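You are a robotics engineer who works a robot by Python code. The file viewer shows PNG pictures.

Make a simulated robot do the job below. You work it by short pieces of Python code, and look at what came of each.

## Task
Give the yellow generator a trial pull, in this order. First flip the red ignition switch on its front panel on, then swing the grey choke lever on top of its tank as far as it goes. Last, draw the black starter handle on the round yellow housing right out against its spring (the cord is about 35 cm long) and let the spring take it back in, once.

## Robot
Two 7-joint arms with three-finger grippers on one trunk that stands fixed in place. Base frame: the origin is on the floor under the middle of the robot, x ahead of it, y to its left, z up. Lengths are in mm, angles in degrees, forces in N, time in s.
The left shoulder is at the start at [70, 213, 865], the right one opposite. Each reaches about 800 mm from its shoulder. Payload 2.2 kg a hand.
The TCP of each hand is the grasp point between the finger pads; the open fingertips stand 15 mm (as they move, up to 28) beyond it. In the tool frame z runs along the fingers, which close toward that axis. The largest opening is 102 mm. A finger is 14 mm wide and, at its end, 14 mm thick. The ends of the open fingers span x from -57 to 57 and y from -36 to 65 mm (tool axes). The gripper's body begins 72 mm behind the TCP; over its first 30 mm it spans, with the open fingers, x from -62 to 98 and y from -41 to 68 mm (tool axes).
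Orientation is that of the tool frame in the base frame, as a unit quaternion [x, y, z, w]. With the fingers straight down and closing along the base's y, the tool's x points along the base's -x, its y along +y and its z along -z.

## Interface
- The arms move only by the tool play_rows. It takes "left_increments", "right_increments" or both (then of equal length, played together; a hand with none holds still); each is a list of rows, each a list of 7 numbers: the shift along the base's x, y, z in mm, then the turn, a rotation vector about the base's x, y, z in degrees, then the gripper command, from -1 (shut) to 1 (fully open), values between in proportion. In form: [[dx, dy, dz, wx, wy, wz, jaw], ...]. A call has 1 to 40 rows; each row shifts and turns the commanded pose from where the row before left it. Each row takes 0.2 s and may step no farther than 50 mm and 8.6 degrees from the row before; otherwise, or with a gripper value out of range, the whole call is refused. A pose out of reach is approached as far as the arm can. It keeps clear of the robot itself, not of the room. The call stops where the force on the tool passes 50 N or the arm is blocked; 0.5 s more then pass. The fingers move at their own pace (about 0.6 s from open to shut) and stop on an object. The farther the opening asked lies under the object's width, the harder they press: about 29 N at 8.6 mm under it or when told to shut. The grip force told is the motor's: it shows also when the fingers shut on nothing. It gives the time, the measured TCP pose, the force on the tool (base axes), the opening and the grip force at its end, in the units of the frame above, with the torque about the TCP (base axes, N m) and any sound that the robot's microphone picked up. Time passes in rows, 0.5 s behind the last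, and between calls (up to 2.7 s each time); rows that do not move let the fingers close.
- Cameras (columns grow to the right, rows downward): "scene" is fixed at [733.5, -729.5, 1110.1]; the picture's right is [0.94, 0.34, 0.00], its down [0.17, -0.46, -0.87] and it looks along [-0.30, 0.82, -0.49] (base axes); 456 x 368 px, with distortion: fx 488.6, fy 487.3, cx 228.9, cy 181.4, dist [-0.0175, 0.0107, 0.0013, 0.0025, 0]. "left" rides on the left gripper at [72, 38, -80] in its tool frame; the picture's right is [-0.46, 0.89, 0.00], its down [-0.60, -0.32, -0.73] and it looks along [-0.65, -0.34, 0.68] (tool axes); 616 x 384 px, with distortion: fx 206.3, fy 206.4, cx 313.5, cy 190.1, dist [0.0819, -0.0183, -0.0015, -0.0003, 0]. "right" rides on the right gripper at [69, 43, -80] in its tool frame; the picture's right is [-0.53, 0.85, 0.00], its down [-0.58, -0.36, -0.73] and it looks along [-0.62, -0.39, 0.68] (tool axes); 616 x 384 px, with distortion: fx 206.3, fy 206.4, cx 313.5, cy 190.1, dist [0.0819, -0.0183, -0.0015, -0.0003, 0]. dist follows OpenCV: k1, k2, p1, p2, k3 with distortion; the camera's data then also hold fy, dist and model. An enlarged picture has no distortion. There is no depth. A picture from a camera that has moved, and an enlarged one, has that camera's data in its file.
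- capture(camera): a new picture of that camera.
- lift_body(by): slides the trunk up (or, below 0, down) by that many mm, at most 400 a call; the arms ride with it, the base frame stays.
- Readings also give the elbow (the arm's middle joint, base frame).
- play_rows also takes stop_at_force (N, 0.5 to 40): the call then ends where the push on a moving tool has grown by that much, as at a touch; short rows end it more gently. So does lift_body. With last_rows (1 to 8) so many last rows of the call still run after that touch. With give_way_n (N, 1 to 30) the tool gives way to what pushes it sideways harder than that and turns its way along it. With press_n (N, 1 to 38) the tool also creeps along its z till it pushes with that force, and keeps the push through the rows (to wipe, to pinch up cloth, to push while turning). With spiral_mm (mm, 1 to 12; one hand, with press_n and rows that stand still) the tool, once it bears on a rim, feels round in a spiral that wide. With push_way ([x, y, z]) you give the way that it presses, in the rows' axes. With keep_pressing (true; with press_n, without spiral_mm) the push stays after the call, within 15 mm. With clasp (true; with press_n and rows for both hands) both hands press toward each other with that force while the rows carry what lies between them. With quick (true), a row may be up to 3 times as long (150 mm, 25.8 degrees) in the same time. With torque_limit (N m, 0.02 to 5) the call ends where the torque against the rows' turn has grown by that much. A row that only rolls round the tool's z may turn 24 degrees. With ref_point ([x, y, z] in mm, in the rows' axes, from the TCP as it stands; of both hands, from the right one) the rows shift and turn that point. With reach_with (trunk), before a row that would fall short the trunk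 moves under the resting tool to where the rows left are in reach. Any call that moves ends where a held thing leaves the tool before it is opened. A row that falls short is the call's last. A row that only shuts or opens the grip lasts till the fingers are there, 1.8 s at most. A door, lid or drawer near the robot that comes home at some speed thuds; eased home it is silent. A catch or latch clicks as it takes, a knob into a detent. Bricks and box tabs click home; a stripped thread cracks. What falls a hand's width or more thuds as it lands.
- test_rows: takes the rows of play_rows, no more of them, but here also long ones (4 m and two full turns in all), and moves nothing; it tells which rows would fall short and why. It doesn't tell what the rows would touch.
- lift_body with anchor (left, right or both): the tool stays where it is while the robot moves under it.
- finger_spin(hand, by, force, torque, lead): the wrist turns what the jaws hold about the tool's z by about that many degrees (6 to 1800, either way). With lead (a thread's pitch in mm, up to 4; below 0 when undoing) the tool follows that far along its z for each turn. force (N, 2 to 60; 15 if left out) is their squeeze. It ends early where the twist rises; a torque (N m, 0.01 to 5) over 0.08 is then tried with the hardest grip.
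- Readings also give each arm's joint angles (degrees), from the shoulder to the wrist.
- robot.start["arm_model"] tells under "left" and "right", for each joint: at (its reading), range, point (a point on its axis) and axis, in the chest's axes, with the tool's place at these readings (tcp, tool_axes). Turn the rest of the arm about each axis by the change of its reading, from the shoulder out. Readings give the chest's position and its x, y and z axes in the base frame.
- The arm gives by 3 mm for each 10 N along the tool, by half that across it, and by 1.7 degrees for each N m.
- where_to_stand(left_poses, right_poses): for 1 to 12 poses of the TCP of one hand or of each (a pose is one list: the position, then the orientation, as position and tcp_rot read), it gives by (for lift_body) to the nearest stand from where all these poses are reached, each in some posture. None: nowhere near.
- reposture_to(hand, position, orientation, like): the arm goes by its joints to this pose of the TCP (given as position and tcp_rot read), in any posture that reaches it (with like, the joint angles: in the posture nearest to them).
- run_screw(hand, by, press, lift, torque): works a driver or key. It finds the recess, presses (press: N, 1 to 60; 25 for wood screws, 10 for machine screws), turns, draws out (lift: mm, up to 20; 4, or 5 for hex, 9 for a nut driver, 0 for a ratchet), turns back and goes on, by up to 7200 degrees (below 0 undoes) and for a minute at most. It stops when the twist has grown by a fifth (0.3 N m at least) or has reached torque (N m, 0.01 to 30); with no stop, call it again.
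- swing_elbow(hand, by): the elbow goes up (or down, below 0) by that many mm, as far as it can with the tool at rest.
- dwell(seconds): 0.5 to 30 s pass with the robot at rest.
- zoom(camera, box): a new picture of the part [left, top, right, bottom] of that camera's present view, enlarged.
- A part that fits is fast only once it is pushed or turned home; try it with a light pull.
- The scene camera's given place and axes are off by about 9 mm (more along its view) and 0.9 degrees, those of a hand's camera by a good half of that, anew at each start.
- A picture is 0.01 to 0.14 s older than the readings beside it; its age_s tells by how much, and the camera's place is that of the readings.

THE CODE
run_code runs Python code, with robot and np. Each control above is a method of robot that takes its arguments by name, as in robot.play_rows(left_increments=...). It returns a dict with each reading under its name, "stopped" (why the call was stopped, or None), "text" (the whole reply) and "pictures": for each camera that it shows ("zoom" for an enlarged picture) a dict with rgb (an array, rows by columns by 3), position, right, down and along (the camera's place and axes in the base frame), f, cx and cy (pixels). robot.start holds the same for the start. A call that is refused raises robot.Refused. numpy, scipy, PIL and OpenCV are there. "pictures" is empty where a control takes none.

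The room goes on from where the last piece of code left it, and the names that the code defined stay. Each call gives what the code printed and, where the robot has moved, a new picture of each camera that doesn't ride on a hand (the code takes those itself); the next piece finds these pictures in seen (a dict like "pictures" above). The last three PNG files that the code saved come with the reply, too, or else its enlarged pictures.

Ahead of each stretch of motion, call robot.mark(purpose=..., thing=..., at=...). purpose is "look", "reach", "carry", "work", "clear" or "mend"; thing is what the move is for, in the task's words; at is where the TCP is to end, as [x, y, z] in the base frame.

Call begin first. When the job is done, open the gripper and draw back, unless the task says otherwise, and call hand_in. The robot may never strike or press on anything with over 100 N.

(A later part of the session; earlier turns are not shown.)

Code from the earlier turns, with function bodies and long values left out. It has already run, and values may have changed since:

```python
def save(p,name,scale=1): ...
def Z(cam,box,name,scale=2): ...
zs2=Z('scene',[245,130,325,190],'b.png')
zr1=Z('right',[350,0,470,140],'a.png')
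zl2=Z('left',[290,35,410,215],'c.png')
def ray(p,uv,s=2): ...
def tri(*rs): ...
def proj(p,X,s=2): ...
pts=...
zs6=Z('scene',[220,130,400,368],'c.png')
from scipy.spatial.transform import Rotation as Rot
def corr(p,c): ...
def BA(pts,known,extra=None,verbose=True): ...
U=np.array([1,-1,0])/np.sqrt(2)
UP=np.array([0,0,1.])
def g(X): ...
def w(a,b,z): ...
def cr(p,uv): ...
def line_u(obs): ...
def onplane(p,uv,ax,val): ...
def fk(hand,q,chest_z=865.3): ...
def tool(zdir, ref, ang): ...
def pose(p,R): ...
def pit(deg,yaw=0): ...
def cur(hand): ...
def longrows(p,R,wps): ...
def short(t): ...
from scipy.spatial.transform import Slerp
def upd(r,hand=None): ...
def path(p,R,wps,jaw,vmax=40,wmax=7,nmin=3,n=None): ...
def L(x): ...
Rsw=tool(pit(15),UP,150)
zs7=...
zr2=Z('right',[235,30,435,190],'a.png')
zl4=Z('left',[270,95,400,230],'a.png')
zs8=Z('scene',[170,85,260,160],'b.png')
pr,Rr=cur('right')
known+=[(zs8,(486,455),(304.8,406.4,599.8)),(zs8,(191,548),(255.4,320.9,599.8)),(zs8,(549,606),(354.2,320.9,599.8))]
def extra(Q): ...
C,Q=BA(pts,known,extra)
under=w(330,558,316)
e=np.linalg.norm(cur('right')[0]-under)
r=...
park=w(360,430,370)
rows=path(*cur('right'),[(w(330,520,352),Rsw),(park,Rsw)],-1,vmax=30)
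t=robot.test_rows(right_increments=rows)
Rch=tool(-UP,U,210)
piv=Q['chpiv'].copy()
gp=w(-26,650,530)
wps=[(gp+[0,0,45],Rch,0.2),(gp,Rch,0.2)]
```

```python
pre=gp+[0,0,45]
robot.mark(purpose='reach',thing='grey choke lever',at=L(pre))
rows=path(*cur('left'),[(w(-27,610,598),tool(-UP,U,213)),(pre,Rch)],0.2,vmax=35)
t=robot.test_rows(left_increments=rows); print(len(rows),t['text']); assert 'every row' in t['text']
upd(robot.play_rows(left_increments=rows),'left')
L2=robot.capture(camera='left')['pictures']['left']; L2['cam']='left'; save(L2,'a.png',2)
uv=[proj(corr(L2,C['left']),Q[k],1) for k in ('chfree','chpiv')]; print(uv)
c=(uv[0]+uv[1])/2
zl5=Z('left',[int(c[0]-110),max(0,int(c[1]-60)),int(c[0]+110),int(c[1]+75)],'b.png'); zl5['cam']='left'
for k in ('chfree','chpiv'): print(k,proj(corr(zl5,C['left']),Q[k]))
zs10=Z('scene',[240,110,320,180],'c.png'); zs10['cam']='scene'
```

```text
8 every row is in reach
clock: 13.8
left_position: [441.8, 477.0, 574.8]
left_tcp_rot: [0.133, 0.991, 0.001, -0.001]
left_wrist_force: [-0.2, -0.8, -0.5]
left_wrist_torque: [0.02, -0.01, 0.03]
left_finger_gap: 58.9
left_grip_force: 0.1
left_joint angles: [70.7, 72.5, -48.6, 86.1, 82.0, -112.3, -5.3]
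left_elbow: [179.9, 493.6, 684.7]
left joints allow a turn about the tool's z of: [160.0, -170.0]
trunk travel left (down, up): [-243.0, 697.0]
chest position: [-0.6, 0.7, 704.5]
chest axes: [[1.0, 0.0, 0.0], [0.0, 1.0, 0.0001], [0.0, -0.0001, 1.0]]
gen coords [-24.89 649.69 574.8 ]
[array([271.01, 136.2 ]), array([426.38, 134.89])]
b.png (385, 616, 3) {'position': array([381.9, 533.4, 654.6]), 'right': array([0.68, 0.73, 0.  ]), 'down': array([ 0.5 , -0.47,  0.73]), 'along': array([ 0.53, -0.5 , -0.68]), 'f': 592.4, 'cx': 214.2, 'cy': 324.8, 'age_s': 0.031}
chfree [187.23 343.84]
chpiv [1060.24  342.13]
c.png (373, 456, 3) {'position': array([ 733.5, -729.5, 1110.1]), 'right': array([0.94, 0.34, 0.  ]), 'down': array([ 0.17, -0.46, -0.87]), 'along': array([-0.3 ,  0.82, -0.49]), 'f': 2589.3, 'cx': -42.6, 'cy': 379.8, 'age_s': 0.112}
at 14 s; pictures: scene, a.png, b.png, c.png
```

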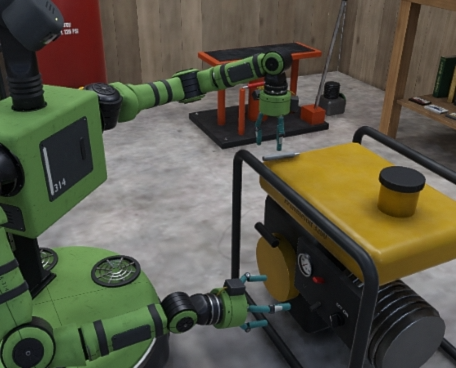

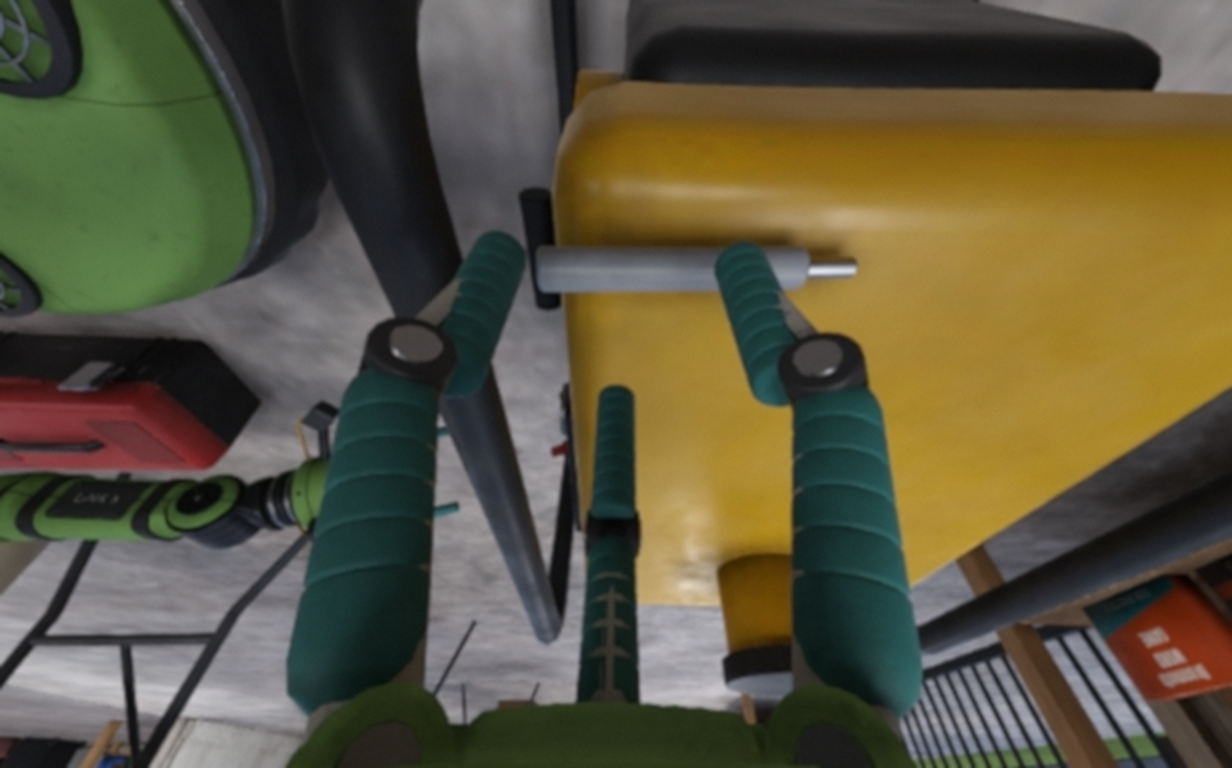

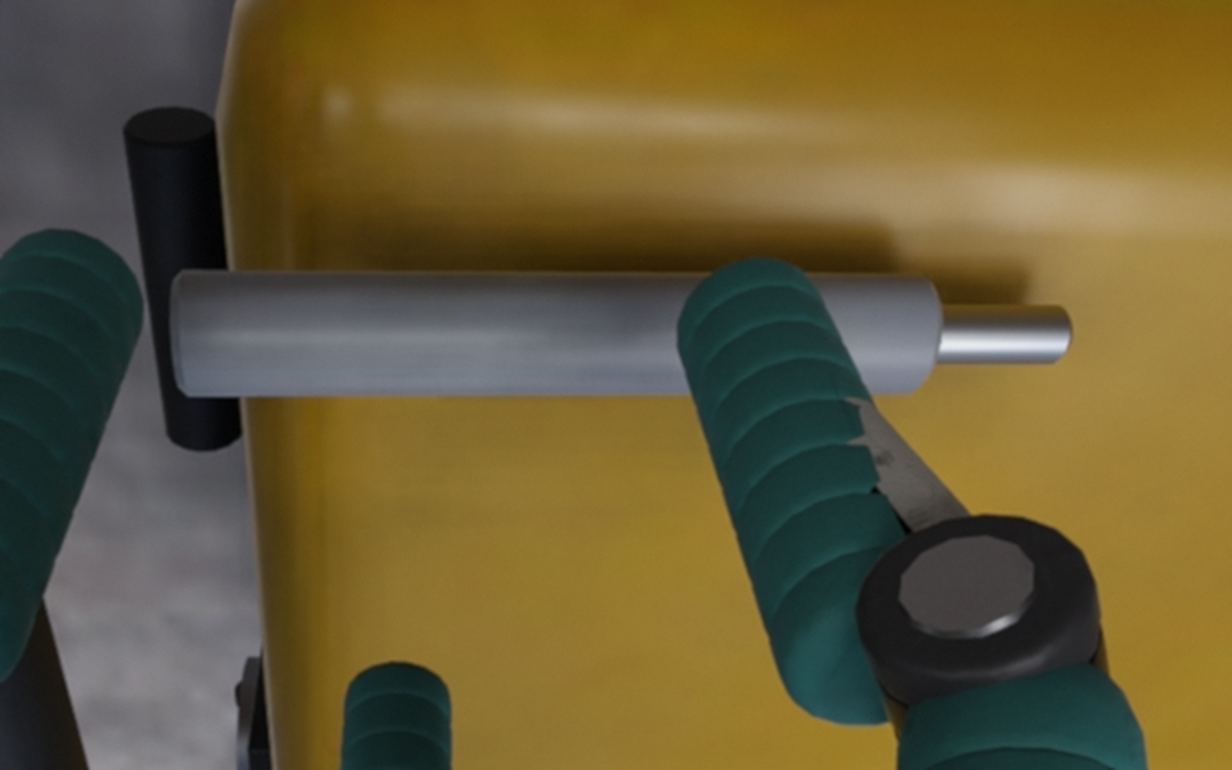

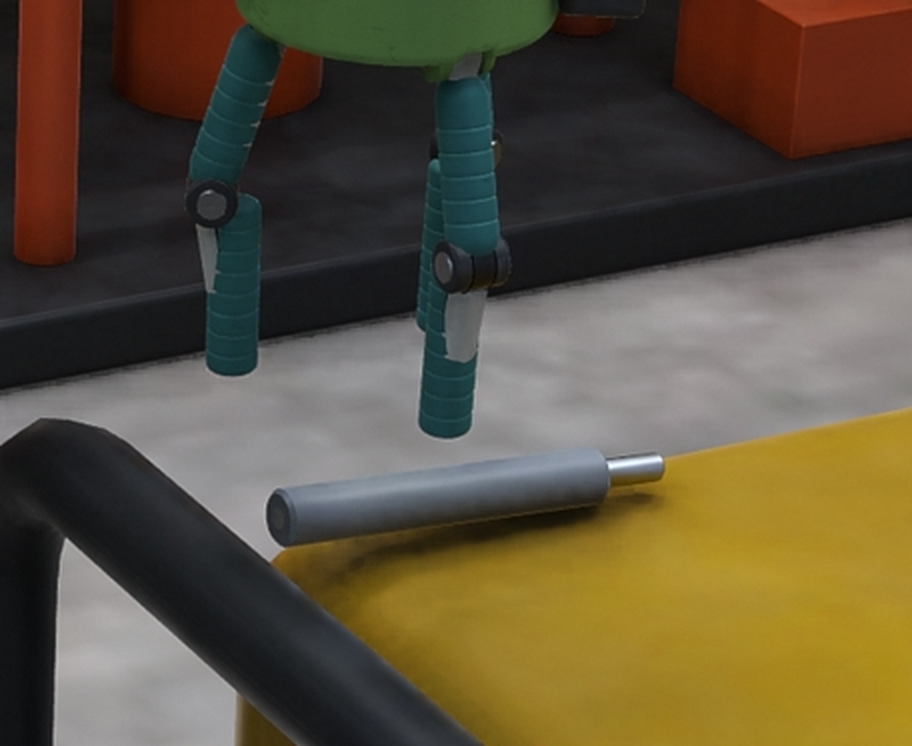

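```python
pts['chfree']+=[(zl5,(178,333))]; pts['chpiv']+=[(zl5,(1064,334))]
pts['hL']+=[(zl5,(170,127))]; pts['hR']+=[(zl5,(203,432))]
pl,Rl=cur('left')
def ft(p,R,ang,r,d): return p+R@np.array([r*np.cos(np.radians(ang)),r*np.sin(np.radians(ang)),d])
pts['shadow']=[(zl5,(1027,285)),(zs10,(662,495))]
C,Q=BA(pts,known,extra,False)
print(C)
for k in ('chfree','chpiv','hL','hR','cord','shadow','redtip'): print(k,g(Q[k]),tri(*[cr(p,uv) for p,uv in pts[k]])[1])
for ang,uv in ((330,(231,368)),(210,(445,429))):
    print(uv,[proj(corr(zs10,C['scene']),ft(pl,Rl,ang,37,d)) for d in (24,27)])
print('rail',line_u([(zl2,(622,400),(701,400)),(zr1,(800,300),(925,300)),(zs2,(400,578),(330,692))]))
print('neck base',onplane(zs6,(724,243),0,g(Q['cap'])[0]),g(Q['cap']))
```

```text
{'scene': array([  2.12,  -1.95, -19.15,   0.3 ,   0.5 ,  -0.49]), 'left': array([ 3.46, -0.56,  2.18,  0.78, -0.01, -0.48]), 'right': array([-3.19,  5.86, -1.86,  0.33,  0.75, -0.02])}
chfree [-21.08 620.62 514.49] [0.15 0.19 0.33]
chpiv [-21.57 741.62 505.82] [0.41 0.22 0.44]
hL [ 29.85 584.55 329.47] [0.43 0.95 0.04 0.9 ]
hR [127.9  584.95 329.66] [0.58 0.69 0.26 0.88]
cord [ 79.15 632.98 297.99] [0.19 0.09 0.12]
shadow [-22.82 740.73 495.54] [1.51 1.51]
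redtip [329.53 574.18 338.53] [1.23 0.62 1.48 0.8  0.58]
(231, 368) [array([235.02, 361.12]), array([234.54, 371.42])]
(445, 429) [array([445.4 , 422.69]), array([444.68, 433.16])]
rail (array([  0.  , 578.68, 520.32]), array([0.13, 0.23, 0.11]), [np.float64(28.19081919912031), np.float64(26.454029297976554), np.float64(29.266206650739726)])
neck base [316.58 801.6  497.5 ] [316.58 800.15 584.98]
at 14 s; pictures: none, as the robot has not moved
```

```python
gp=w(-26,650,530.5)
robot.mark(purpose='reach',thing='grey choke lever',at=L(gp))
rows=path(*cur('left'),[(gp,Rch)],0.2,vmax=14)+[[0,0,0,0,0,0,-1]]*3
r=upd(robot.play_rows(left_increments=rows),'left')
print(g(r['left_wrist_force']),g(r['left_wrist_torque']))
L3=robot.capture(camera='left')['pictures']['left']; L3['cam']='left'; save(L3,'a.png',2)
zs11=Z('scene',[240,110,320,180],'c.png'); zs11['cam']='scene'
```

```text
clock: 16.5
left_position: [443.2, 478.5, 529.7]
left_tcp_rot: [0.129, 0.992, -0.003, 0.004]
left_wrist_force: [3.6, -2.8, 0.9]
left_mean force: [3.7, -2.43, 0.13]
left_wrist_torque: [-0.05, -0.06, -0.03]
left_finger_gap: 21.8
left_grip_force: 29.2
left_joint angles: [64.0, 74.4, -49.7, 87.6, 82.6, -104.2, -4.9]
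left_elbow: [168.8, 497.8, 676.7]
left joints allow a turn about the tool's z of: [160.0, -170.0]
trunk travel left (down, up): [-243.0, 697.0]
chest position: [-0.4, 0.5, 704.5]
chest axes: [[1.0, 0.0, -0.0003], [0.0, 1.0, 0.0003], [0.0003, -0.0003, 1.0]]
gen coords [-24.96 651.74 529.7 ]
[4.53 0.57 0.9 ] [ 0.01 -0.08 -0.03]
c.png (373, 456, 3) {'position': array([ 733.5, -729.5, 1110.1]), 'right': array([0.94, 0.34, 0.  ]), 'down': array([ 0.17, -0.46, -0.87]), 'along': array([-0.3 ,  0.82, -0.49]), 'f': 2589.3, 'cx': -42.6, 'cy': 379.8, 'age_s': 0.08}
at 17 s; pictures: scene, a.png, c.png
```

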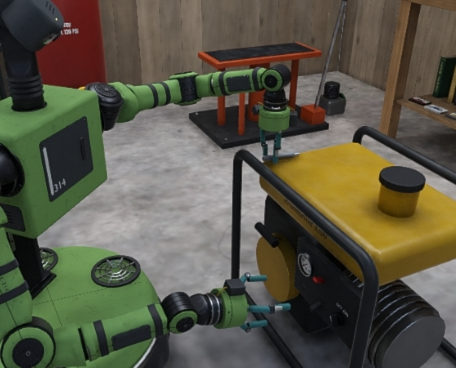

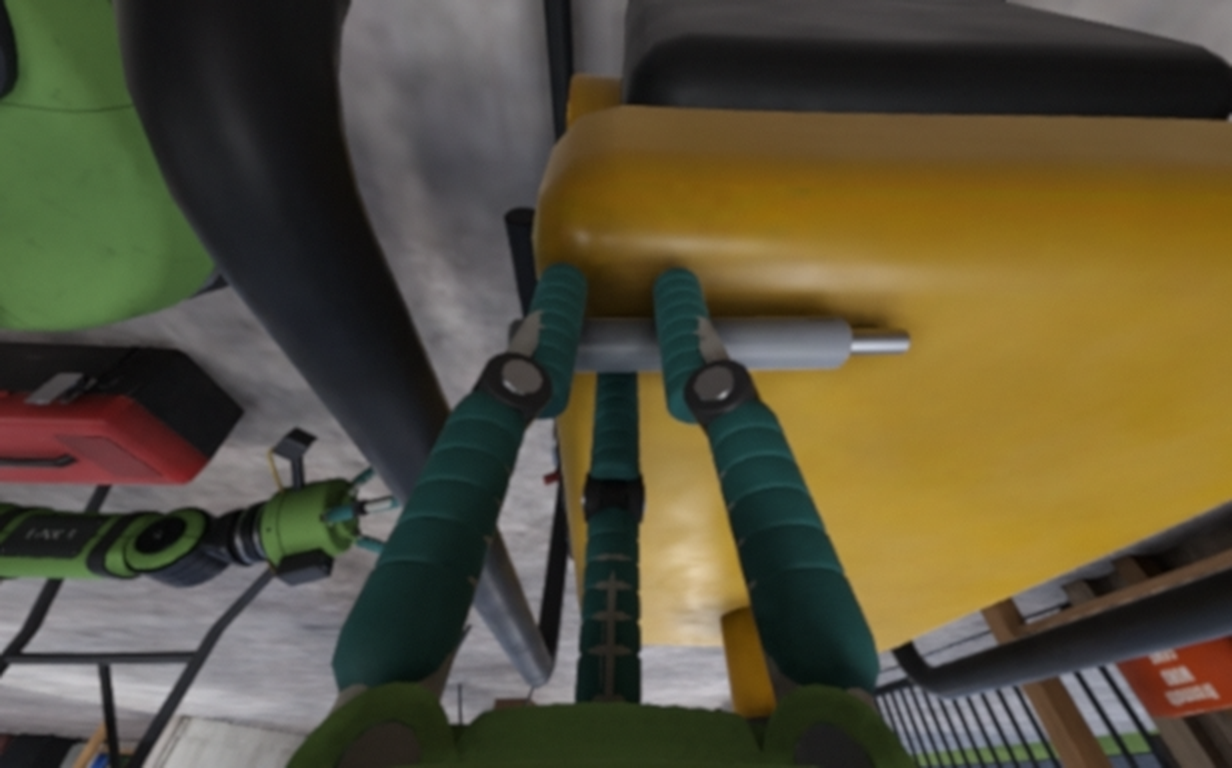

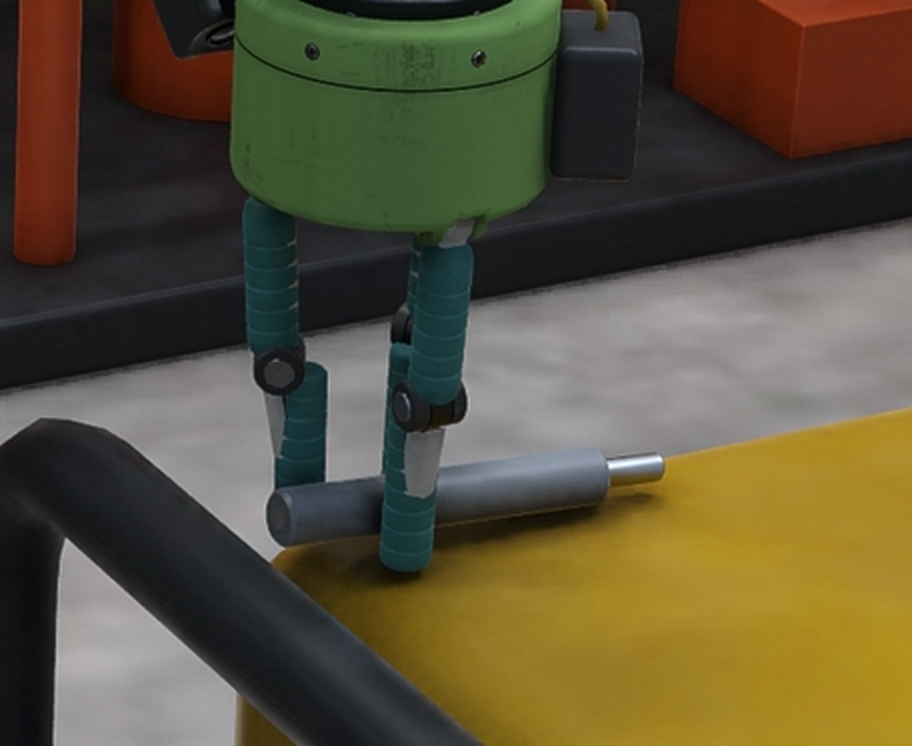

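```python
piv=Q['chpiv'].copy()
p,R=cur('left')
robot.mark(purpose='work',thing='grey choke lever',at=L(piv+Rot.from_rotvec([0,0,np.radians(70)]).apply(p-piv)))
rows=[[0,0,0,0,0,a,-1] for a in [0.7,0.7,0.8,1,1.5,2]+[3]*28]
r=upd(robot.play_rows(left_increments=rows,ref_point=L(piv-p),stop_at_force=11),'left')
print(g(r['left_wrist_force']),g(r['left_wrist_torque']),np.degrees(Rot.from_matrix(cur('left')[1]@R.T).as_rotvec()))
L4=robot.capture(camera='left')['pictures']['left']; L4['cam']='left'; save(L4,'a.png',2)
zs12=Z('scene',[250,115,330,185],'c.png'); zs12['cam']='scene'
```

```text
clock: 21.6
left_position: [512.4, 450.2, 530.5]
left_tcp_rot: [-0.305, 0.952, -0.001, -0.002]
left_wrist_force: [-0.9, -0.1, 1.8]
left_wrist_torque: [0.0, 0.05, -0.03]
left_finger_gap: 21.8
left_grip_force: 28.9
left_joint angles: [70.1, 57.7, -49.0, 71.9, 71.9, -109.1, 42.9]
left_elbow: [244.6, 458.7, 658.3]
left joints allow a turn about the tool's z of: [210.0, -130.0]
trunk travel left (down, up): [-242.0, 698.0]
chest position: [-0.7, 0.6, 704.6]
chest axes: [[1.0, 0.0, 0.0003], [0.0, 1.0, 0.0002], [-0.0003, -0.0002, 1.0]]
stopped in row 23 (left hand): the force on the tool changed by as much as was asked; the commanded pose now lies on the row's line, as far along as the tool got
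gen coords [ 43.98 680.66 530.5 ]
[-0.57 -0.71  1.8 ] [-0.04  0.04 -0.03] [ 0.11  0.81 50.35]
c.png (373, 456, 3) {'position': array([ 733.5, -729.5, 1110.1]), 'right': array([0.94, 0.34, 0.  ]), 'down': array([ 0.17, -0.46, -0.87]), 'along': array([-0.3 ,  0.82, -0.49]), 'f': 2592.4, 'cx': -96.1, 'cy': 353.2, 'age_s': 0.116}
at 22 s; pictures: scene, a.png, c.png
```

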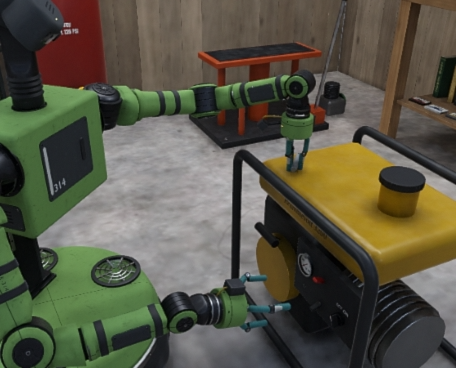

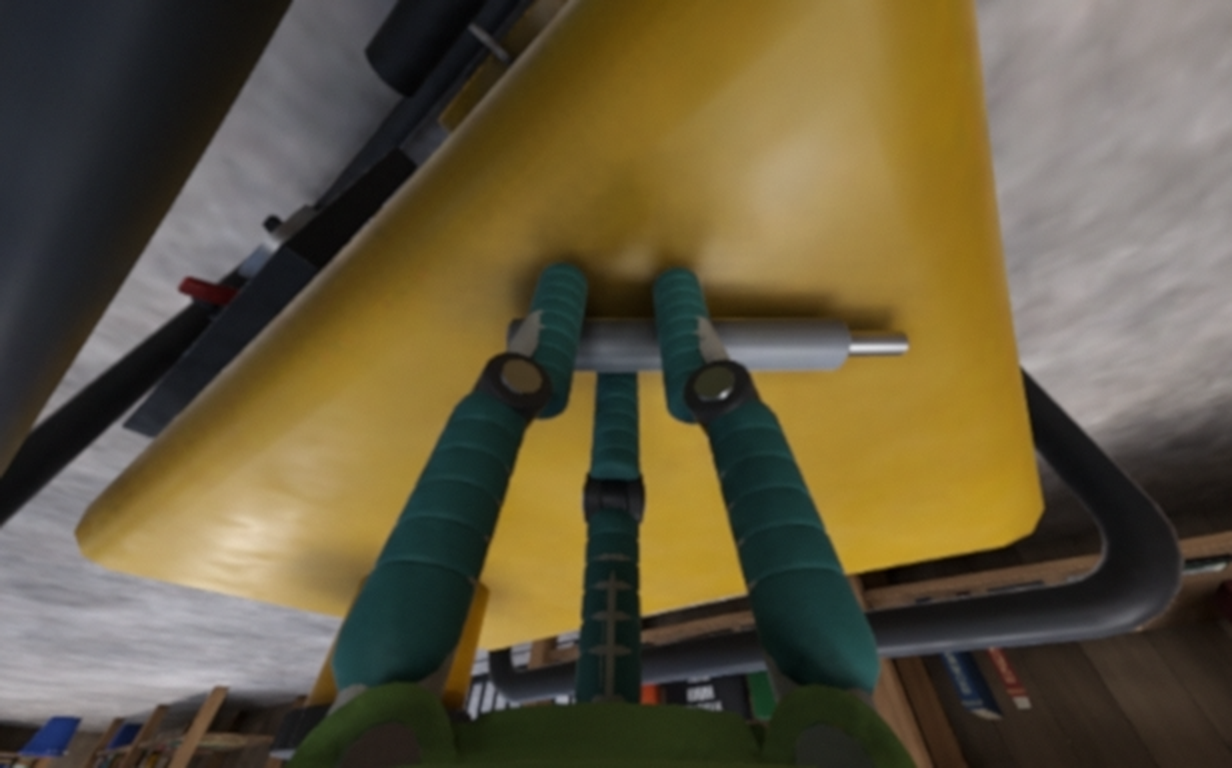

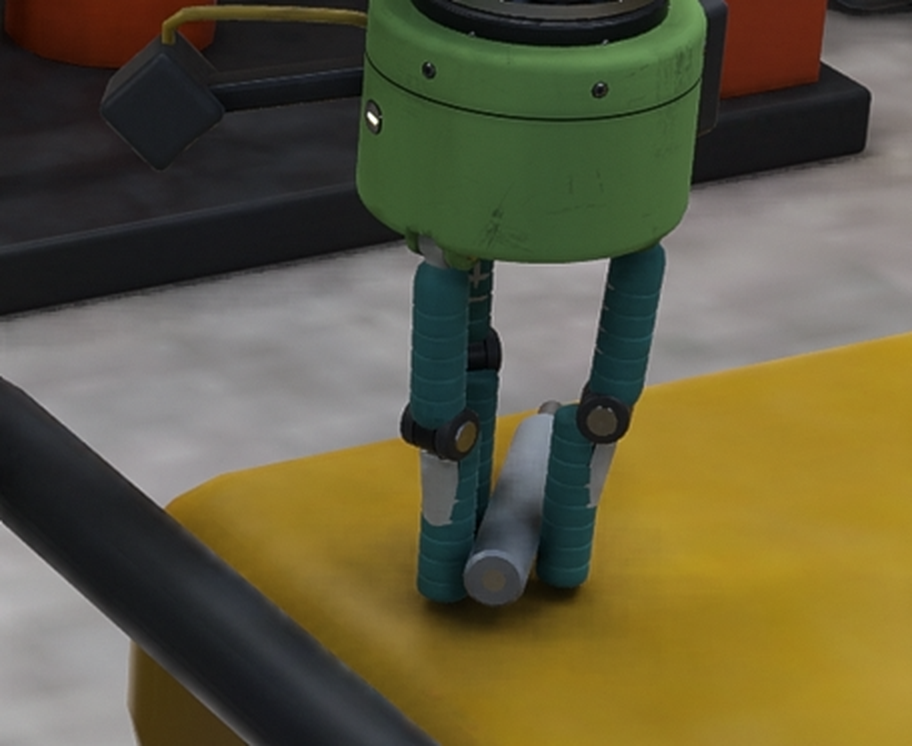

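```python
p2,R2=cur('left')
robot.mark(purpose='work',thing='grey choke lever',at=L(piv+Rot.from_rotvec([0,0,np.radians(2)]).apply(p2-piv)))
rows=[[0,0,0,0,0,0.8,-1]]*10
r=upd(robot.play_rows(left_increments=rows,ref_point=L(piv-p2),stop_at_force=15),'left')
print(g(r['left_wrist_force']),g(r['left_wrist_torque']),np.degrees(Rot.from_matrix(cur('left')[1]@R.T).as_rotvec()))
zs13=Z('scene',[250,115,330,185],'c.png'); zs13['cam']='scene'
```

```text
clock: 23.4
left_position: [512.6, 450.2, 530.5]
left_tcp_rot: [-0.308, 0.952, 0.002, -0.006]
left_wrist_force: [-3.6, -0.3, 2.0]
left_wrist_torque: [-0.02, 0.01, -0.22]
left_finger_gap: 21.8
left_grip_force: 28.4
left_joint angles: [70.4, 57.2, -49.1, 71.1, 71.5, -109.6, 43.0]
left_elbow: [249.4, 456.1, 663.0]
left joints allow a turn about the tool's z of: [210.0, -130.0]
trunk travel left (down, up): [-242.0, 698.0]
chest position: [-0.9, 0.6, 704.6]
chest axes: [[1.0, 0.0, 0.0006], [0.0, 1.0, 0.0002], [-0.0006, -0.0002, 1.0]]
stopped in row 6 (left hand): the force on the tool changed by as much as was asked; the commanded pose now lies on the row's line, as far along as the tool got
gen coords [ 44.12 680.8  530.5 ]
[-2.33 -2.76  2.  ] [-0.02 -0.01 -0.22] [ 0.52  1.23 50.67]
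c.png (373, 456, 3) {'position': array([ 733.5, -729.5, 1110.1]), 'right': array([0.94, 0.34, 0.  ]), 'down': array([ 0.17, -0.46, -0.87]), 'along': array([-0.3 ,  0.82, -0.49]), 'f': 2592.4, 'cx': -96.1, 'cy': 353.2, 'age_s': 0.077}
at 23 s; pictures: scene, c.png
```

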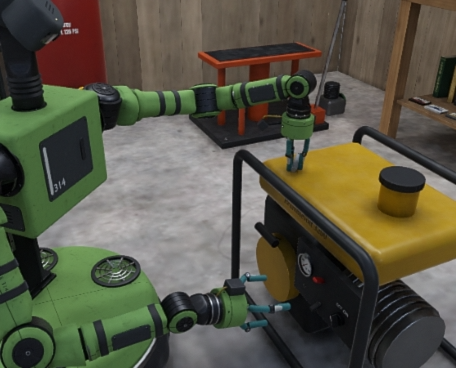

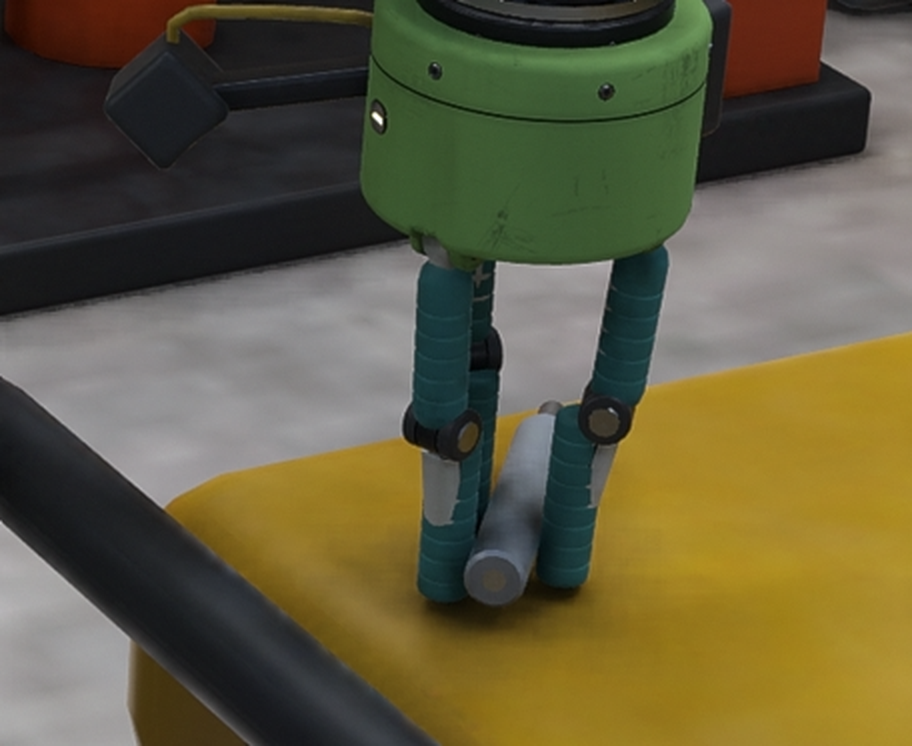

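```python
H=(Q['hR']+Q['hL'])/2; print(g(H))
p,R=cur('left')
for dz in (170,200,230,260):
  for pd in (35,42,50):
    out=[]
    for el in (30,37):
        Rs=tool(pit(pd),UP,150); o=np.array([0,0,-dz])
        Rm=Slerp([0,1],Rot.from_matrix([R,Rs]))(0.5).as_matrix()
        wps=[(w(70,490,570)+o,Rm,0.2),(H-pit(pd)*85+o,Rs,0.2)]+[(H-pit(el)*s+o,Rs,-1) for s in (0,120,240,300,350,385,200,0)]
        t=robot.test_rows(left_increments=longrows(p,R,wps)); out.append(short(t))
    print(dz,pd,out)
```

```text
[ 78.87 584.75 329.56]
170 35 ['every row is in reach', 'every row is in reach']
170 42 ['every row is in reach', "SHORT: row 8 (row 8: the arm would meet the robot's body; short by 21.0 mm and 0.0 degrees; another posture of the arm reaches the last pose; with re"]
170 50 ['every row is in reach', "SHORT: row 8 (row 8: the arm would meet the robot's body; short by 27.0 mm and 0.0 degrees; another posture of the arm reaches the last pose; with re"]
200 35 ["SHORT: row 5, 6, 7, 8, 9 (row 5: the arm would meet the robot's body; short by 63.0 mm and 0.0 degrees; another posture of the arm reaches the last p", 'every row is in reach']
200 42 ["SHORT: row 5, 6, 7, 8, 9 (row 5: the arm would meet the robot's body; short by 55.0 mm and 0.0 degrees; another posture of the arm reaches the last p", 'every row is in reach']
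200 50 ['every row is in reach', 'every row is in reach']
230 35 ["SHORT: row 5, 6, 7, 8, 9 (row 5: the arm would meet the robot's body; short by 63.0 mm and 0.0 degrees; another posture of the arm reaches the last p", "SHORT: row 5, 6, 7, 8, 9 (row 5: the arm would meet the robot's body; short by 48.0 mm and 0.0 degrees; another posture of the arm reaches the last p"]
230 42 ["SHORT: row 5, 6, 7, 8, 9 (row 5: the arm would meet the robot's body; short by 59.0 mm and 0.0 degrees; another posture of the arm reaches the last p", "SHORT: row 5, 6, 7, 8, 9 (row 5: the arm would meet the robot's body; short by 40.0 mm and 0.0 degrees; another posture of the arm reaches the last p"]
230 50 ["SHORT: row 5, 6, 7, 8, 9 (row 5: the arm would meet the robot's body; short by 53.0 mm and 0.0 degrees; another posture of the arm reaches the last p", 'every row is in reach']
260 35 ["SHORT: row 4, 5, 6, 7, 8, 9, 10 (row 4: the arm would meet the robot's body; short by 29.0 mm and 0.0 degrees; another posture of the arm reaches the", "SHORT: row 4, 5, 6, 7, 8, 9, 10 (row 4: the arm would meet the robot's body; short by 19.0 mm and 0.0 degrees; another posture of the arm reaches the"]
260 42 ["SHORT: row 5, 6, 7, 8, 9, 10 (row 5: the arm would meet the robot's body; short by 97.0 mm and 0.0 degrees; another posture of the arm reaches the la", "SHORT: row 5, 6, 7, 8, 9 (row 5: the arm would meet the robot's body; short by 44.0 mm and 0.0 degrees; another posture of the arm reaches the last p"]
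260 50 ["SHORT: row 5, 6, 7, 8, 9 (row 5: the arm would meet the robot's body; short by 53.0 mm and 0.0 degrees; another posture of the arm reaches the last p", "SHORT: row 5, 6, 7, 8, 9 (row 5: the arm would meet the robot's body; short by 37.0 mm and 0.0 degrees; another posture of the arm reaches the last p"]
at 23 s; pictures: scene
```

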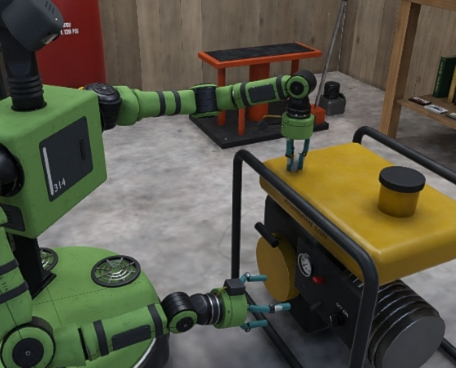

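```python
p,R=cur('left')
robot.mark(purpose='clear',thing='grey choke lever',at=L(p+[0,0,220]))
r=upd(robot.play_rows(left_increments=[[0,0,0,0,0,0,0.3]]),'left')
assert r['left_finger_gap']>50
r=upd(robot.lift_body(by=220),'left')
zs14=Z('scene',[250,115,330,185],'c.png'); zs14['cam']='scene'
L5=robot.capture(camera='left')['pictures']['left']; L5['cam']='left'; save(L5,'a.png',2)
p,R=cur('left')
for pd in (35,42,50):
    out=[]
    for el in (30,33,37):
        Rs=tool(pit(pd),UP,150)
        Rm=Slerp([0,1],Rot.from_matrix([R,Rs]))(0.6).as_matrix()
        wps=[(w(70,490,570),Rm,0.3),(H-pit(pd)*85,Rs,0.3)]+[(H-pit(el)*s,Rs,-1) for s in (0,120,240,300,350,385,200,0)]
        t=robot.test_rows(left_increments=longrows(p,R,wps)); out.append(short(t))
    print(pd,out)
```

```text
clock: 24.1
left_position: [513.6, 449.0, 528.9]
left_tcp_rot: [-0.31, 0.951, 0.001, -0.007]
left_wrist_force: [0.8, -0.5, -0.1]
left_mean force: [-1.0, 0.17, 0.6]
left_wrist_torque: [0.01, -0.01, 0.0]
left_finger_gap: 64.6
left_grip_force: 0.1
left_joint angles: [70.4, 57.0, -49.1, 70.9, 71.5, -109.6, 43.1]
left_elbow: [249.4, 456.1, 663.0]
left joints allow a turn about the tool's z of: [210.0, -130.0]
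trunk travel left (down, up): [-242.0, 698.0]
chest position: [-0.6, 0.7, 704.5]
chest axes: [[1.0, 0.0, 0.0], [0.0, 1.0, 0.0], [0.0, 0.0, 1.0]]
gen coords [ 45.68 680.66 528.9 ]
clock: 27.4
left_position: [512.3, 449.1, 747.0]
left_tcp_rot: [-0.31, 0.951, 0.001, -0.007]
left_wrist_force: [0.5, 0.5, -0.5]
left_wrist_torque: [0.01, 0.0, 0.02]
left_finger_gap: 64.6
left_grip_force: 0.1
left_joint angles: [70.5, 57.2, -49.4, 70.9, 71.7, -109.4, 43.2]
left_elbow: [246.7, 455.9, 881.9]
trunk travel left (down, up): [-462.0, 478.0]
chest position: [-0.2, -0.2, 924.7]
chest axes: [[1.0, 0.0, -0.0003], [0.0, 1.0, -0.0001], [0.0003, 0.0001, 1.0]]
gen coords [ 44.69 679.81 747.  ]
c.png (373, 456, 3) {'position': array([ 733.5, -729.5, 1110.1]), 'right': array([0.94, 0.34, 0.  ]), 'down': array([ 0.17, -0.46, -0.87]), 'along': array([-0.3 ,  0.82, -0.49]), 'f': 2592.4, 'cx': -96.1, 'cy': 353.2, 'age_s': 0.125}
35 ['every row is in reach', 'every row is in reach', 'every row is in reach']
42 ['every row is in reach', 'every row is in reach', 'every row is in reach']
50 ['every row is in reach', 'every row is in reach', 'every row is in reach']
at 27 s; pictures: scene, c.png, a.png
```

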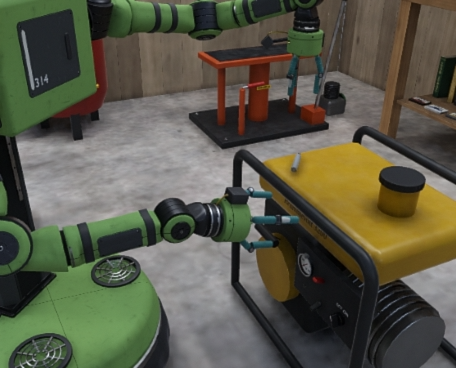

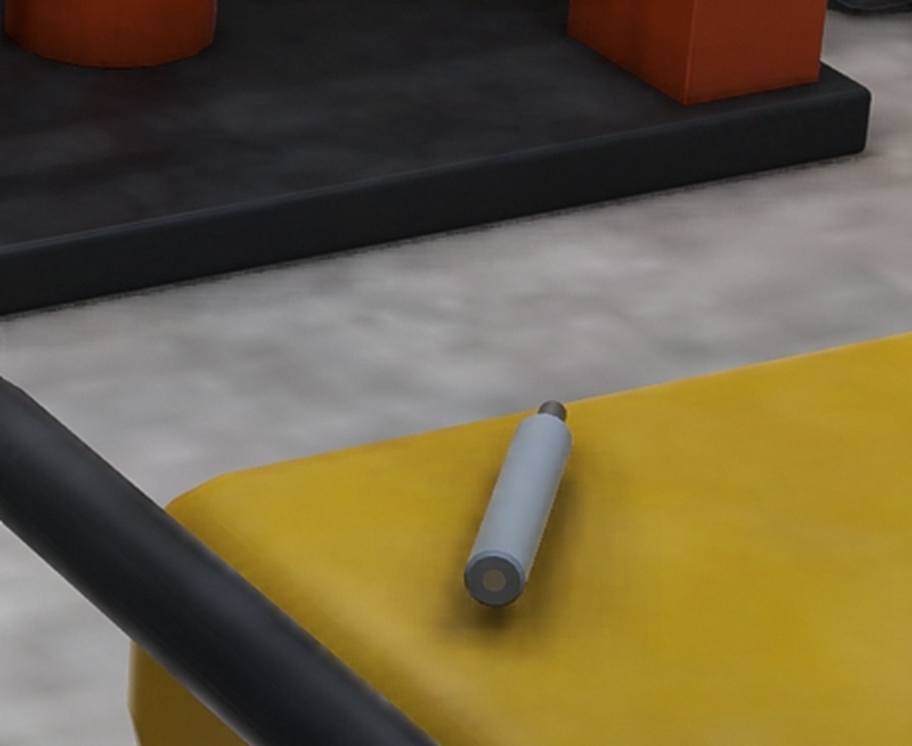

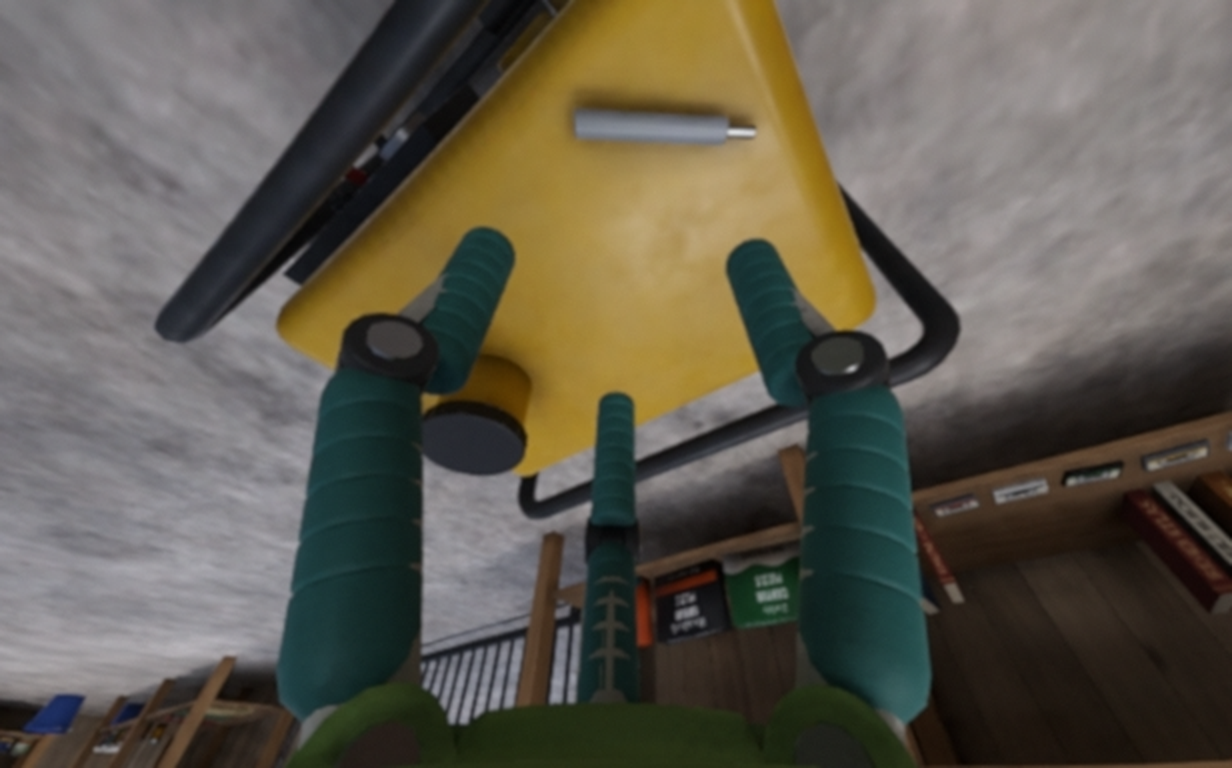

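```python
Rh=tool(pit(42),UP,150); zt=pit(42); ut=pit(42-90)
pre=H+5.5*ut-zt*75
robot.mark(purpose='reach',thing='black starter handle',at=L(pre))
p,R=cur('left'); sl=Slerp([0,1],Rot.from_matrix([R,Rh]))
rows=path(p,R,[(w(60,560,655),sl(0.35).as_matrix()),(w(72,500,545),sl(0.7).as_matrix()),(w(78,500,440),sl(0.95).as_matrix()),(pre,Rh)],0.3,vmax=40)
print(g(p)+np.cumsum([g(r[:3]) for r in rows],0))
t=robot.test_rows(left_increments=rows); print(len(rows),t['text']); assert 'every row' in t['text']
upd(robot.play_rows(left_increments=rows),'left')
L6=robot.capture(camera='left')['pictures']['left']; L6['cam']='left'; save(L6,'a.png',2)
c=proj(corr(L6,C['left']),H,1)
zl6=Z('left',[int(c[0]-100),max(0,int(c[1]-85)),int(c[0]+100),int(c[1]+75)],'b.png'); zl6['cam']='left'
for k in ('hL','hR','cord'): print(k,proj(corr(zl6,C['left']),Q[k]))
```

```text
[[ 45.97 668.02 741.1 ]
 [ 48.5  645.35 728.28]
 [ 52.24 613.88 706.72]
 [ 55.96 585.8  682.75]
 [ 59.74 561.51 656.83]
 [ 63.76 538.41 627.83]
 [ 67.76 516.64 595.08]
 [ 71.   502.33 560.41]
 [ 73.11 499.14 524.77]
 [ 75.28 498.62 486.54]
 [ 77.46 499.52 449.07]
 [ 78.86 508.53 415.22]
 [ 78.92 524.01 394.06]
 [ 78.87 532.7  383.84]]
14 every row is in reach
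clock: 30.6
left_position: [434.7, 320.6, 385.3]
left_tcp_rot: [-0.118, 0.905, 0.248, 0.325]
left_wrist_force: [-0.9, -0.6, -1.2]
left_wrist_torque: [-0.01, 0.01, 0.0]
left_finger_gap: 64.6
left_grip_force: 0.0
left_joint angles: [28.7, 39.3, -84.5, 83.9, -7.7, -76.1, 95.2]
left_elbow: [192.6, 383.1, 708.4]
left joints allow a turn about the tool's z of: [300.0, -140.0]
trunk travel left (down, up): [-462.0, 478.0]
chest position: [-0.4, -0.3, 924.9]
chest axes: [[1.0, 0.0, -0.0001], [0.0, 1.0, 0.0], [0.0001, 0.0, 1.0]]
gen coords [ 80.68 534.08 385.3 ]
b.png (385, 616, 3) {'position': array([322.5, 306. , 406.2]), 'right': array([0.02, 0.78, 0.63]), 'down': array([ 0.19, -0.62,  0.76]), 'along': array([ 0.98,  0.11, -0.16]), 'f': 518.6, 'cx': 332.8, 'cy': 392.3, 'age_s': 0.023}
hL [811.64  87.21]
hR [478.74 616.04]
cord [663.31 289.5 ]
at 31 s; pictures: scene, a.png, b.png
```

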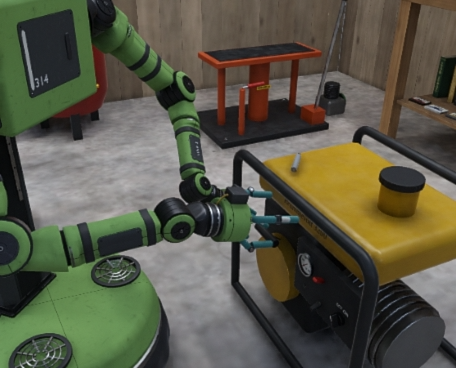

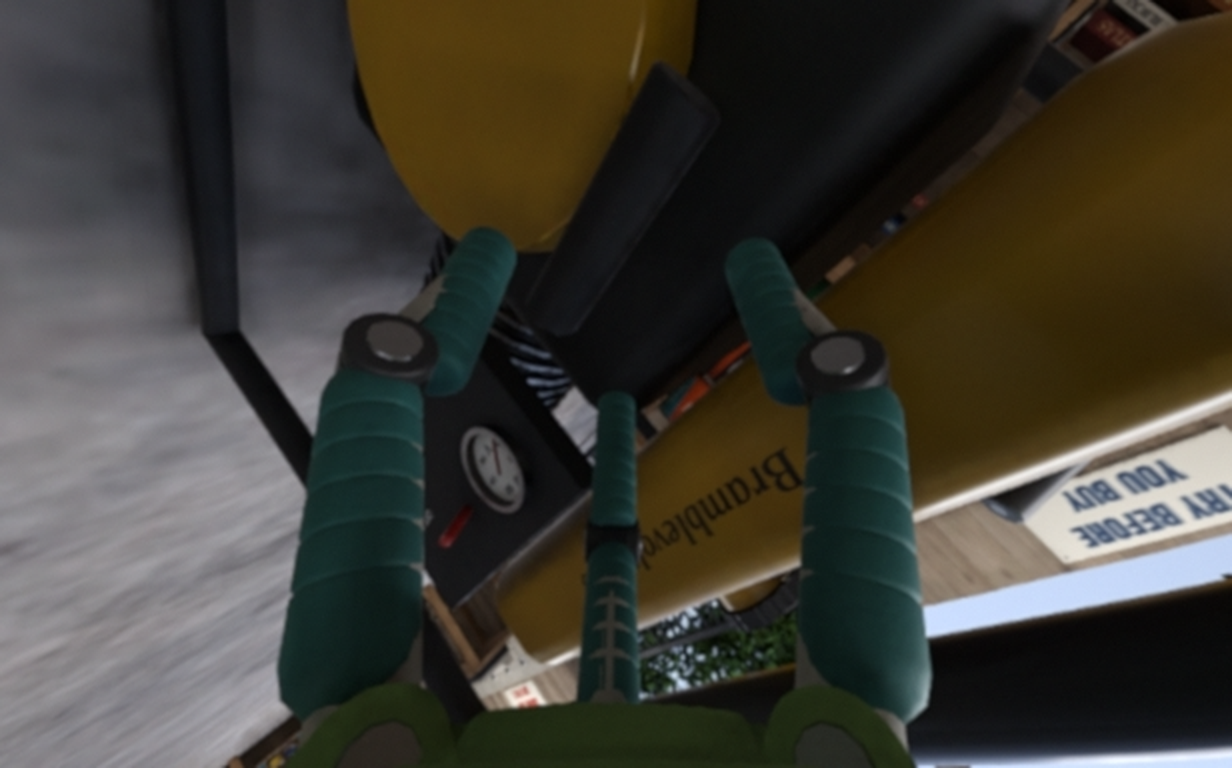

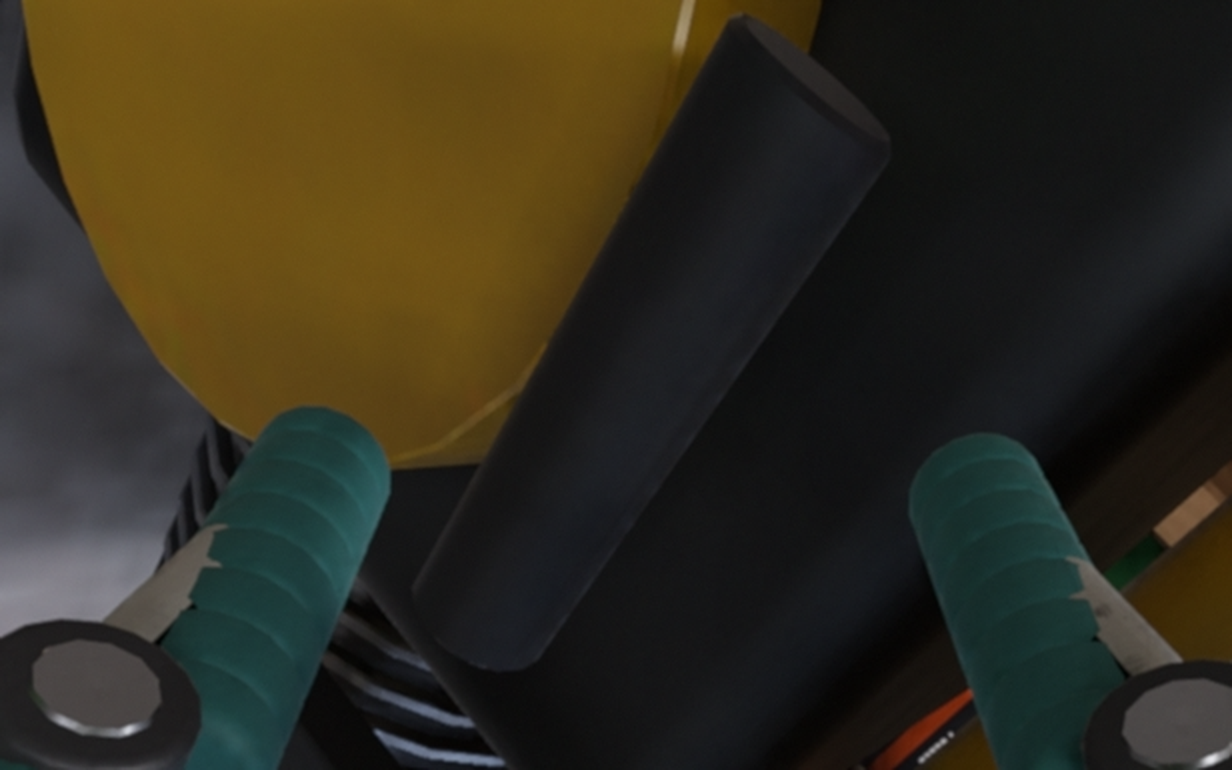

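```python
gh=H+6*ut+zt*2-U*0.5
robot.mark(purpose='reach',thing='black starter handle',at=L(gh))
rows=path(*cur('left'),[(gh,Rh)],0.3,vmax=20)+[[0,0,0,0,0,0,-1]]*3
r=upd(robot.play_rows(left_increments=rows),'left')
print(g(gh),g(r['left_wrist_force']),g(r['left_wrist_torque']))
L7=robot.capture(camera='left')['pictures']['left']; L7['cam']='left'; save(L7,'a.png',2)
zl7=Z('left',[220,90,440,290],'b.png'); zl7['cam']='left'
for k in ('hL','hR','cord'): print(k,proj(corr(zl7,C['left']),Q[k]))
p0,R0h=cur('left')
```

```text
clock: 33.2
left_position: [471.5, 363.2, 333.5]
left_tcp_rot: [-0.119, 0.906, 0.247, 0.323]
left_wrist_force: [0.2, 0.0, 3.3]
left_mean force: [-0.35, 0.33, 2.5]
left_wrist_torque: [0.11, -0.02, 0.03]
left_finger_gap: 34.7
left_grip_force: 28.6
left_joint angles: [29.8, 31.8, -83.3, 58.5, -8.3, -58.0, 95.9]
left_elbow: [208.5, 344.7, 694.6]
left joints allow a turn about the tool's z of: [300.0, -140.0]
trunk travel left (down, up): [-462.0, 478.0]
chest position: [-0.6, -0.5, 924.9]
chest axes: [[1.0, 0.0, 0.0003], [0.0, 1.0, 0.0002], [-0.0003, -0.0002, 1.0]]
gen coords [ 76.58 590.22 333.5 ]
[ 78.37 590.25 332.68] [0.14 0.14 3.3 ] [0.09 0.06 0.03]
b.png (385, 616, 3) {'position': array([360.4, 347.1, 356.3]), 'right': array([0.02, 0.78, 0.63]), 'down': array([ 0.2 , -0.62,  0.76]), 'along': array([ 0.98,  0.11, -0.17]), 'f': 404.3, 'cx': 277.3, 'cy': 192.2, 'age_s': 0.041}
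hL [725.64  62.92]
hR [349.85 529.53]
cord [546.65 168.69]
at 33 s; pictures: scene, a.png, b.png
```

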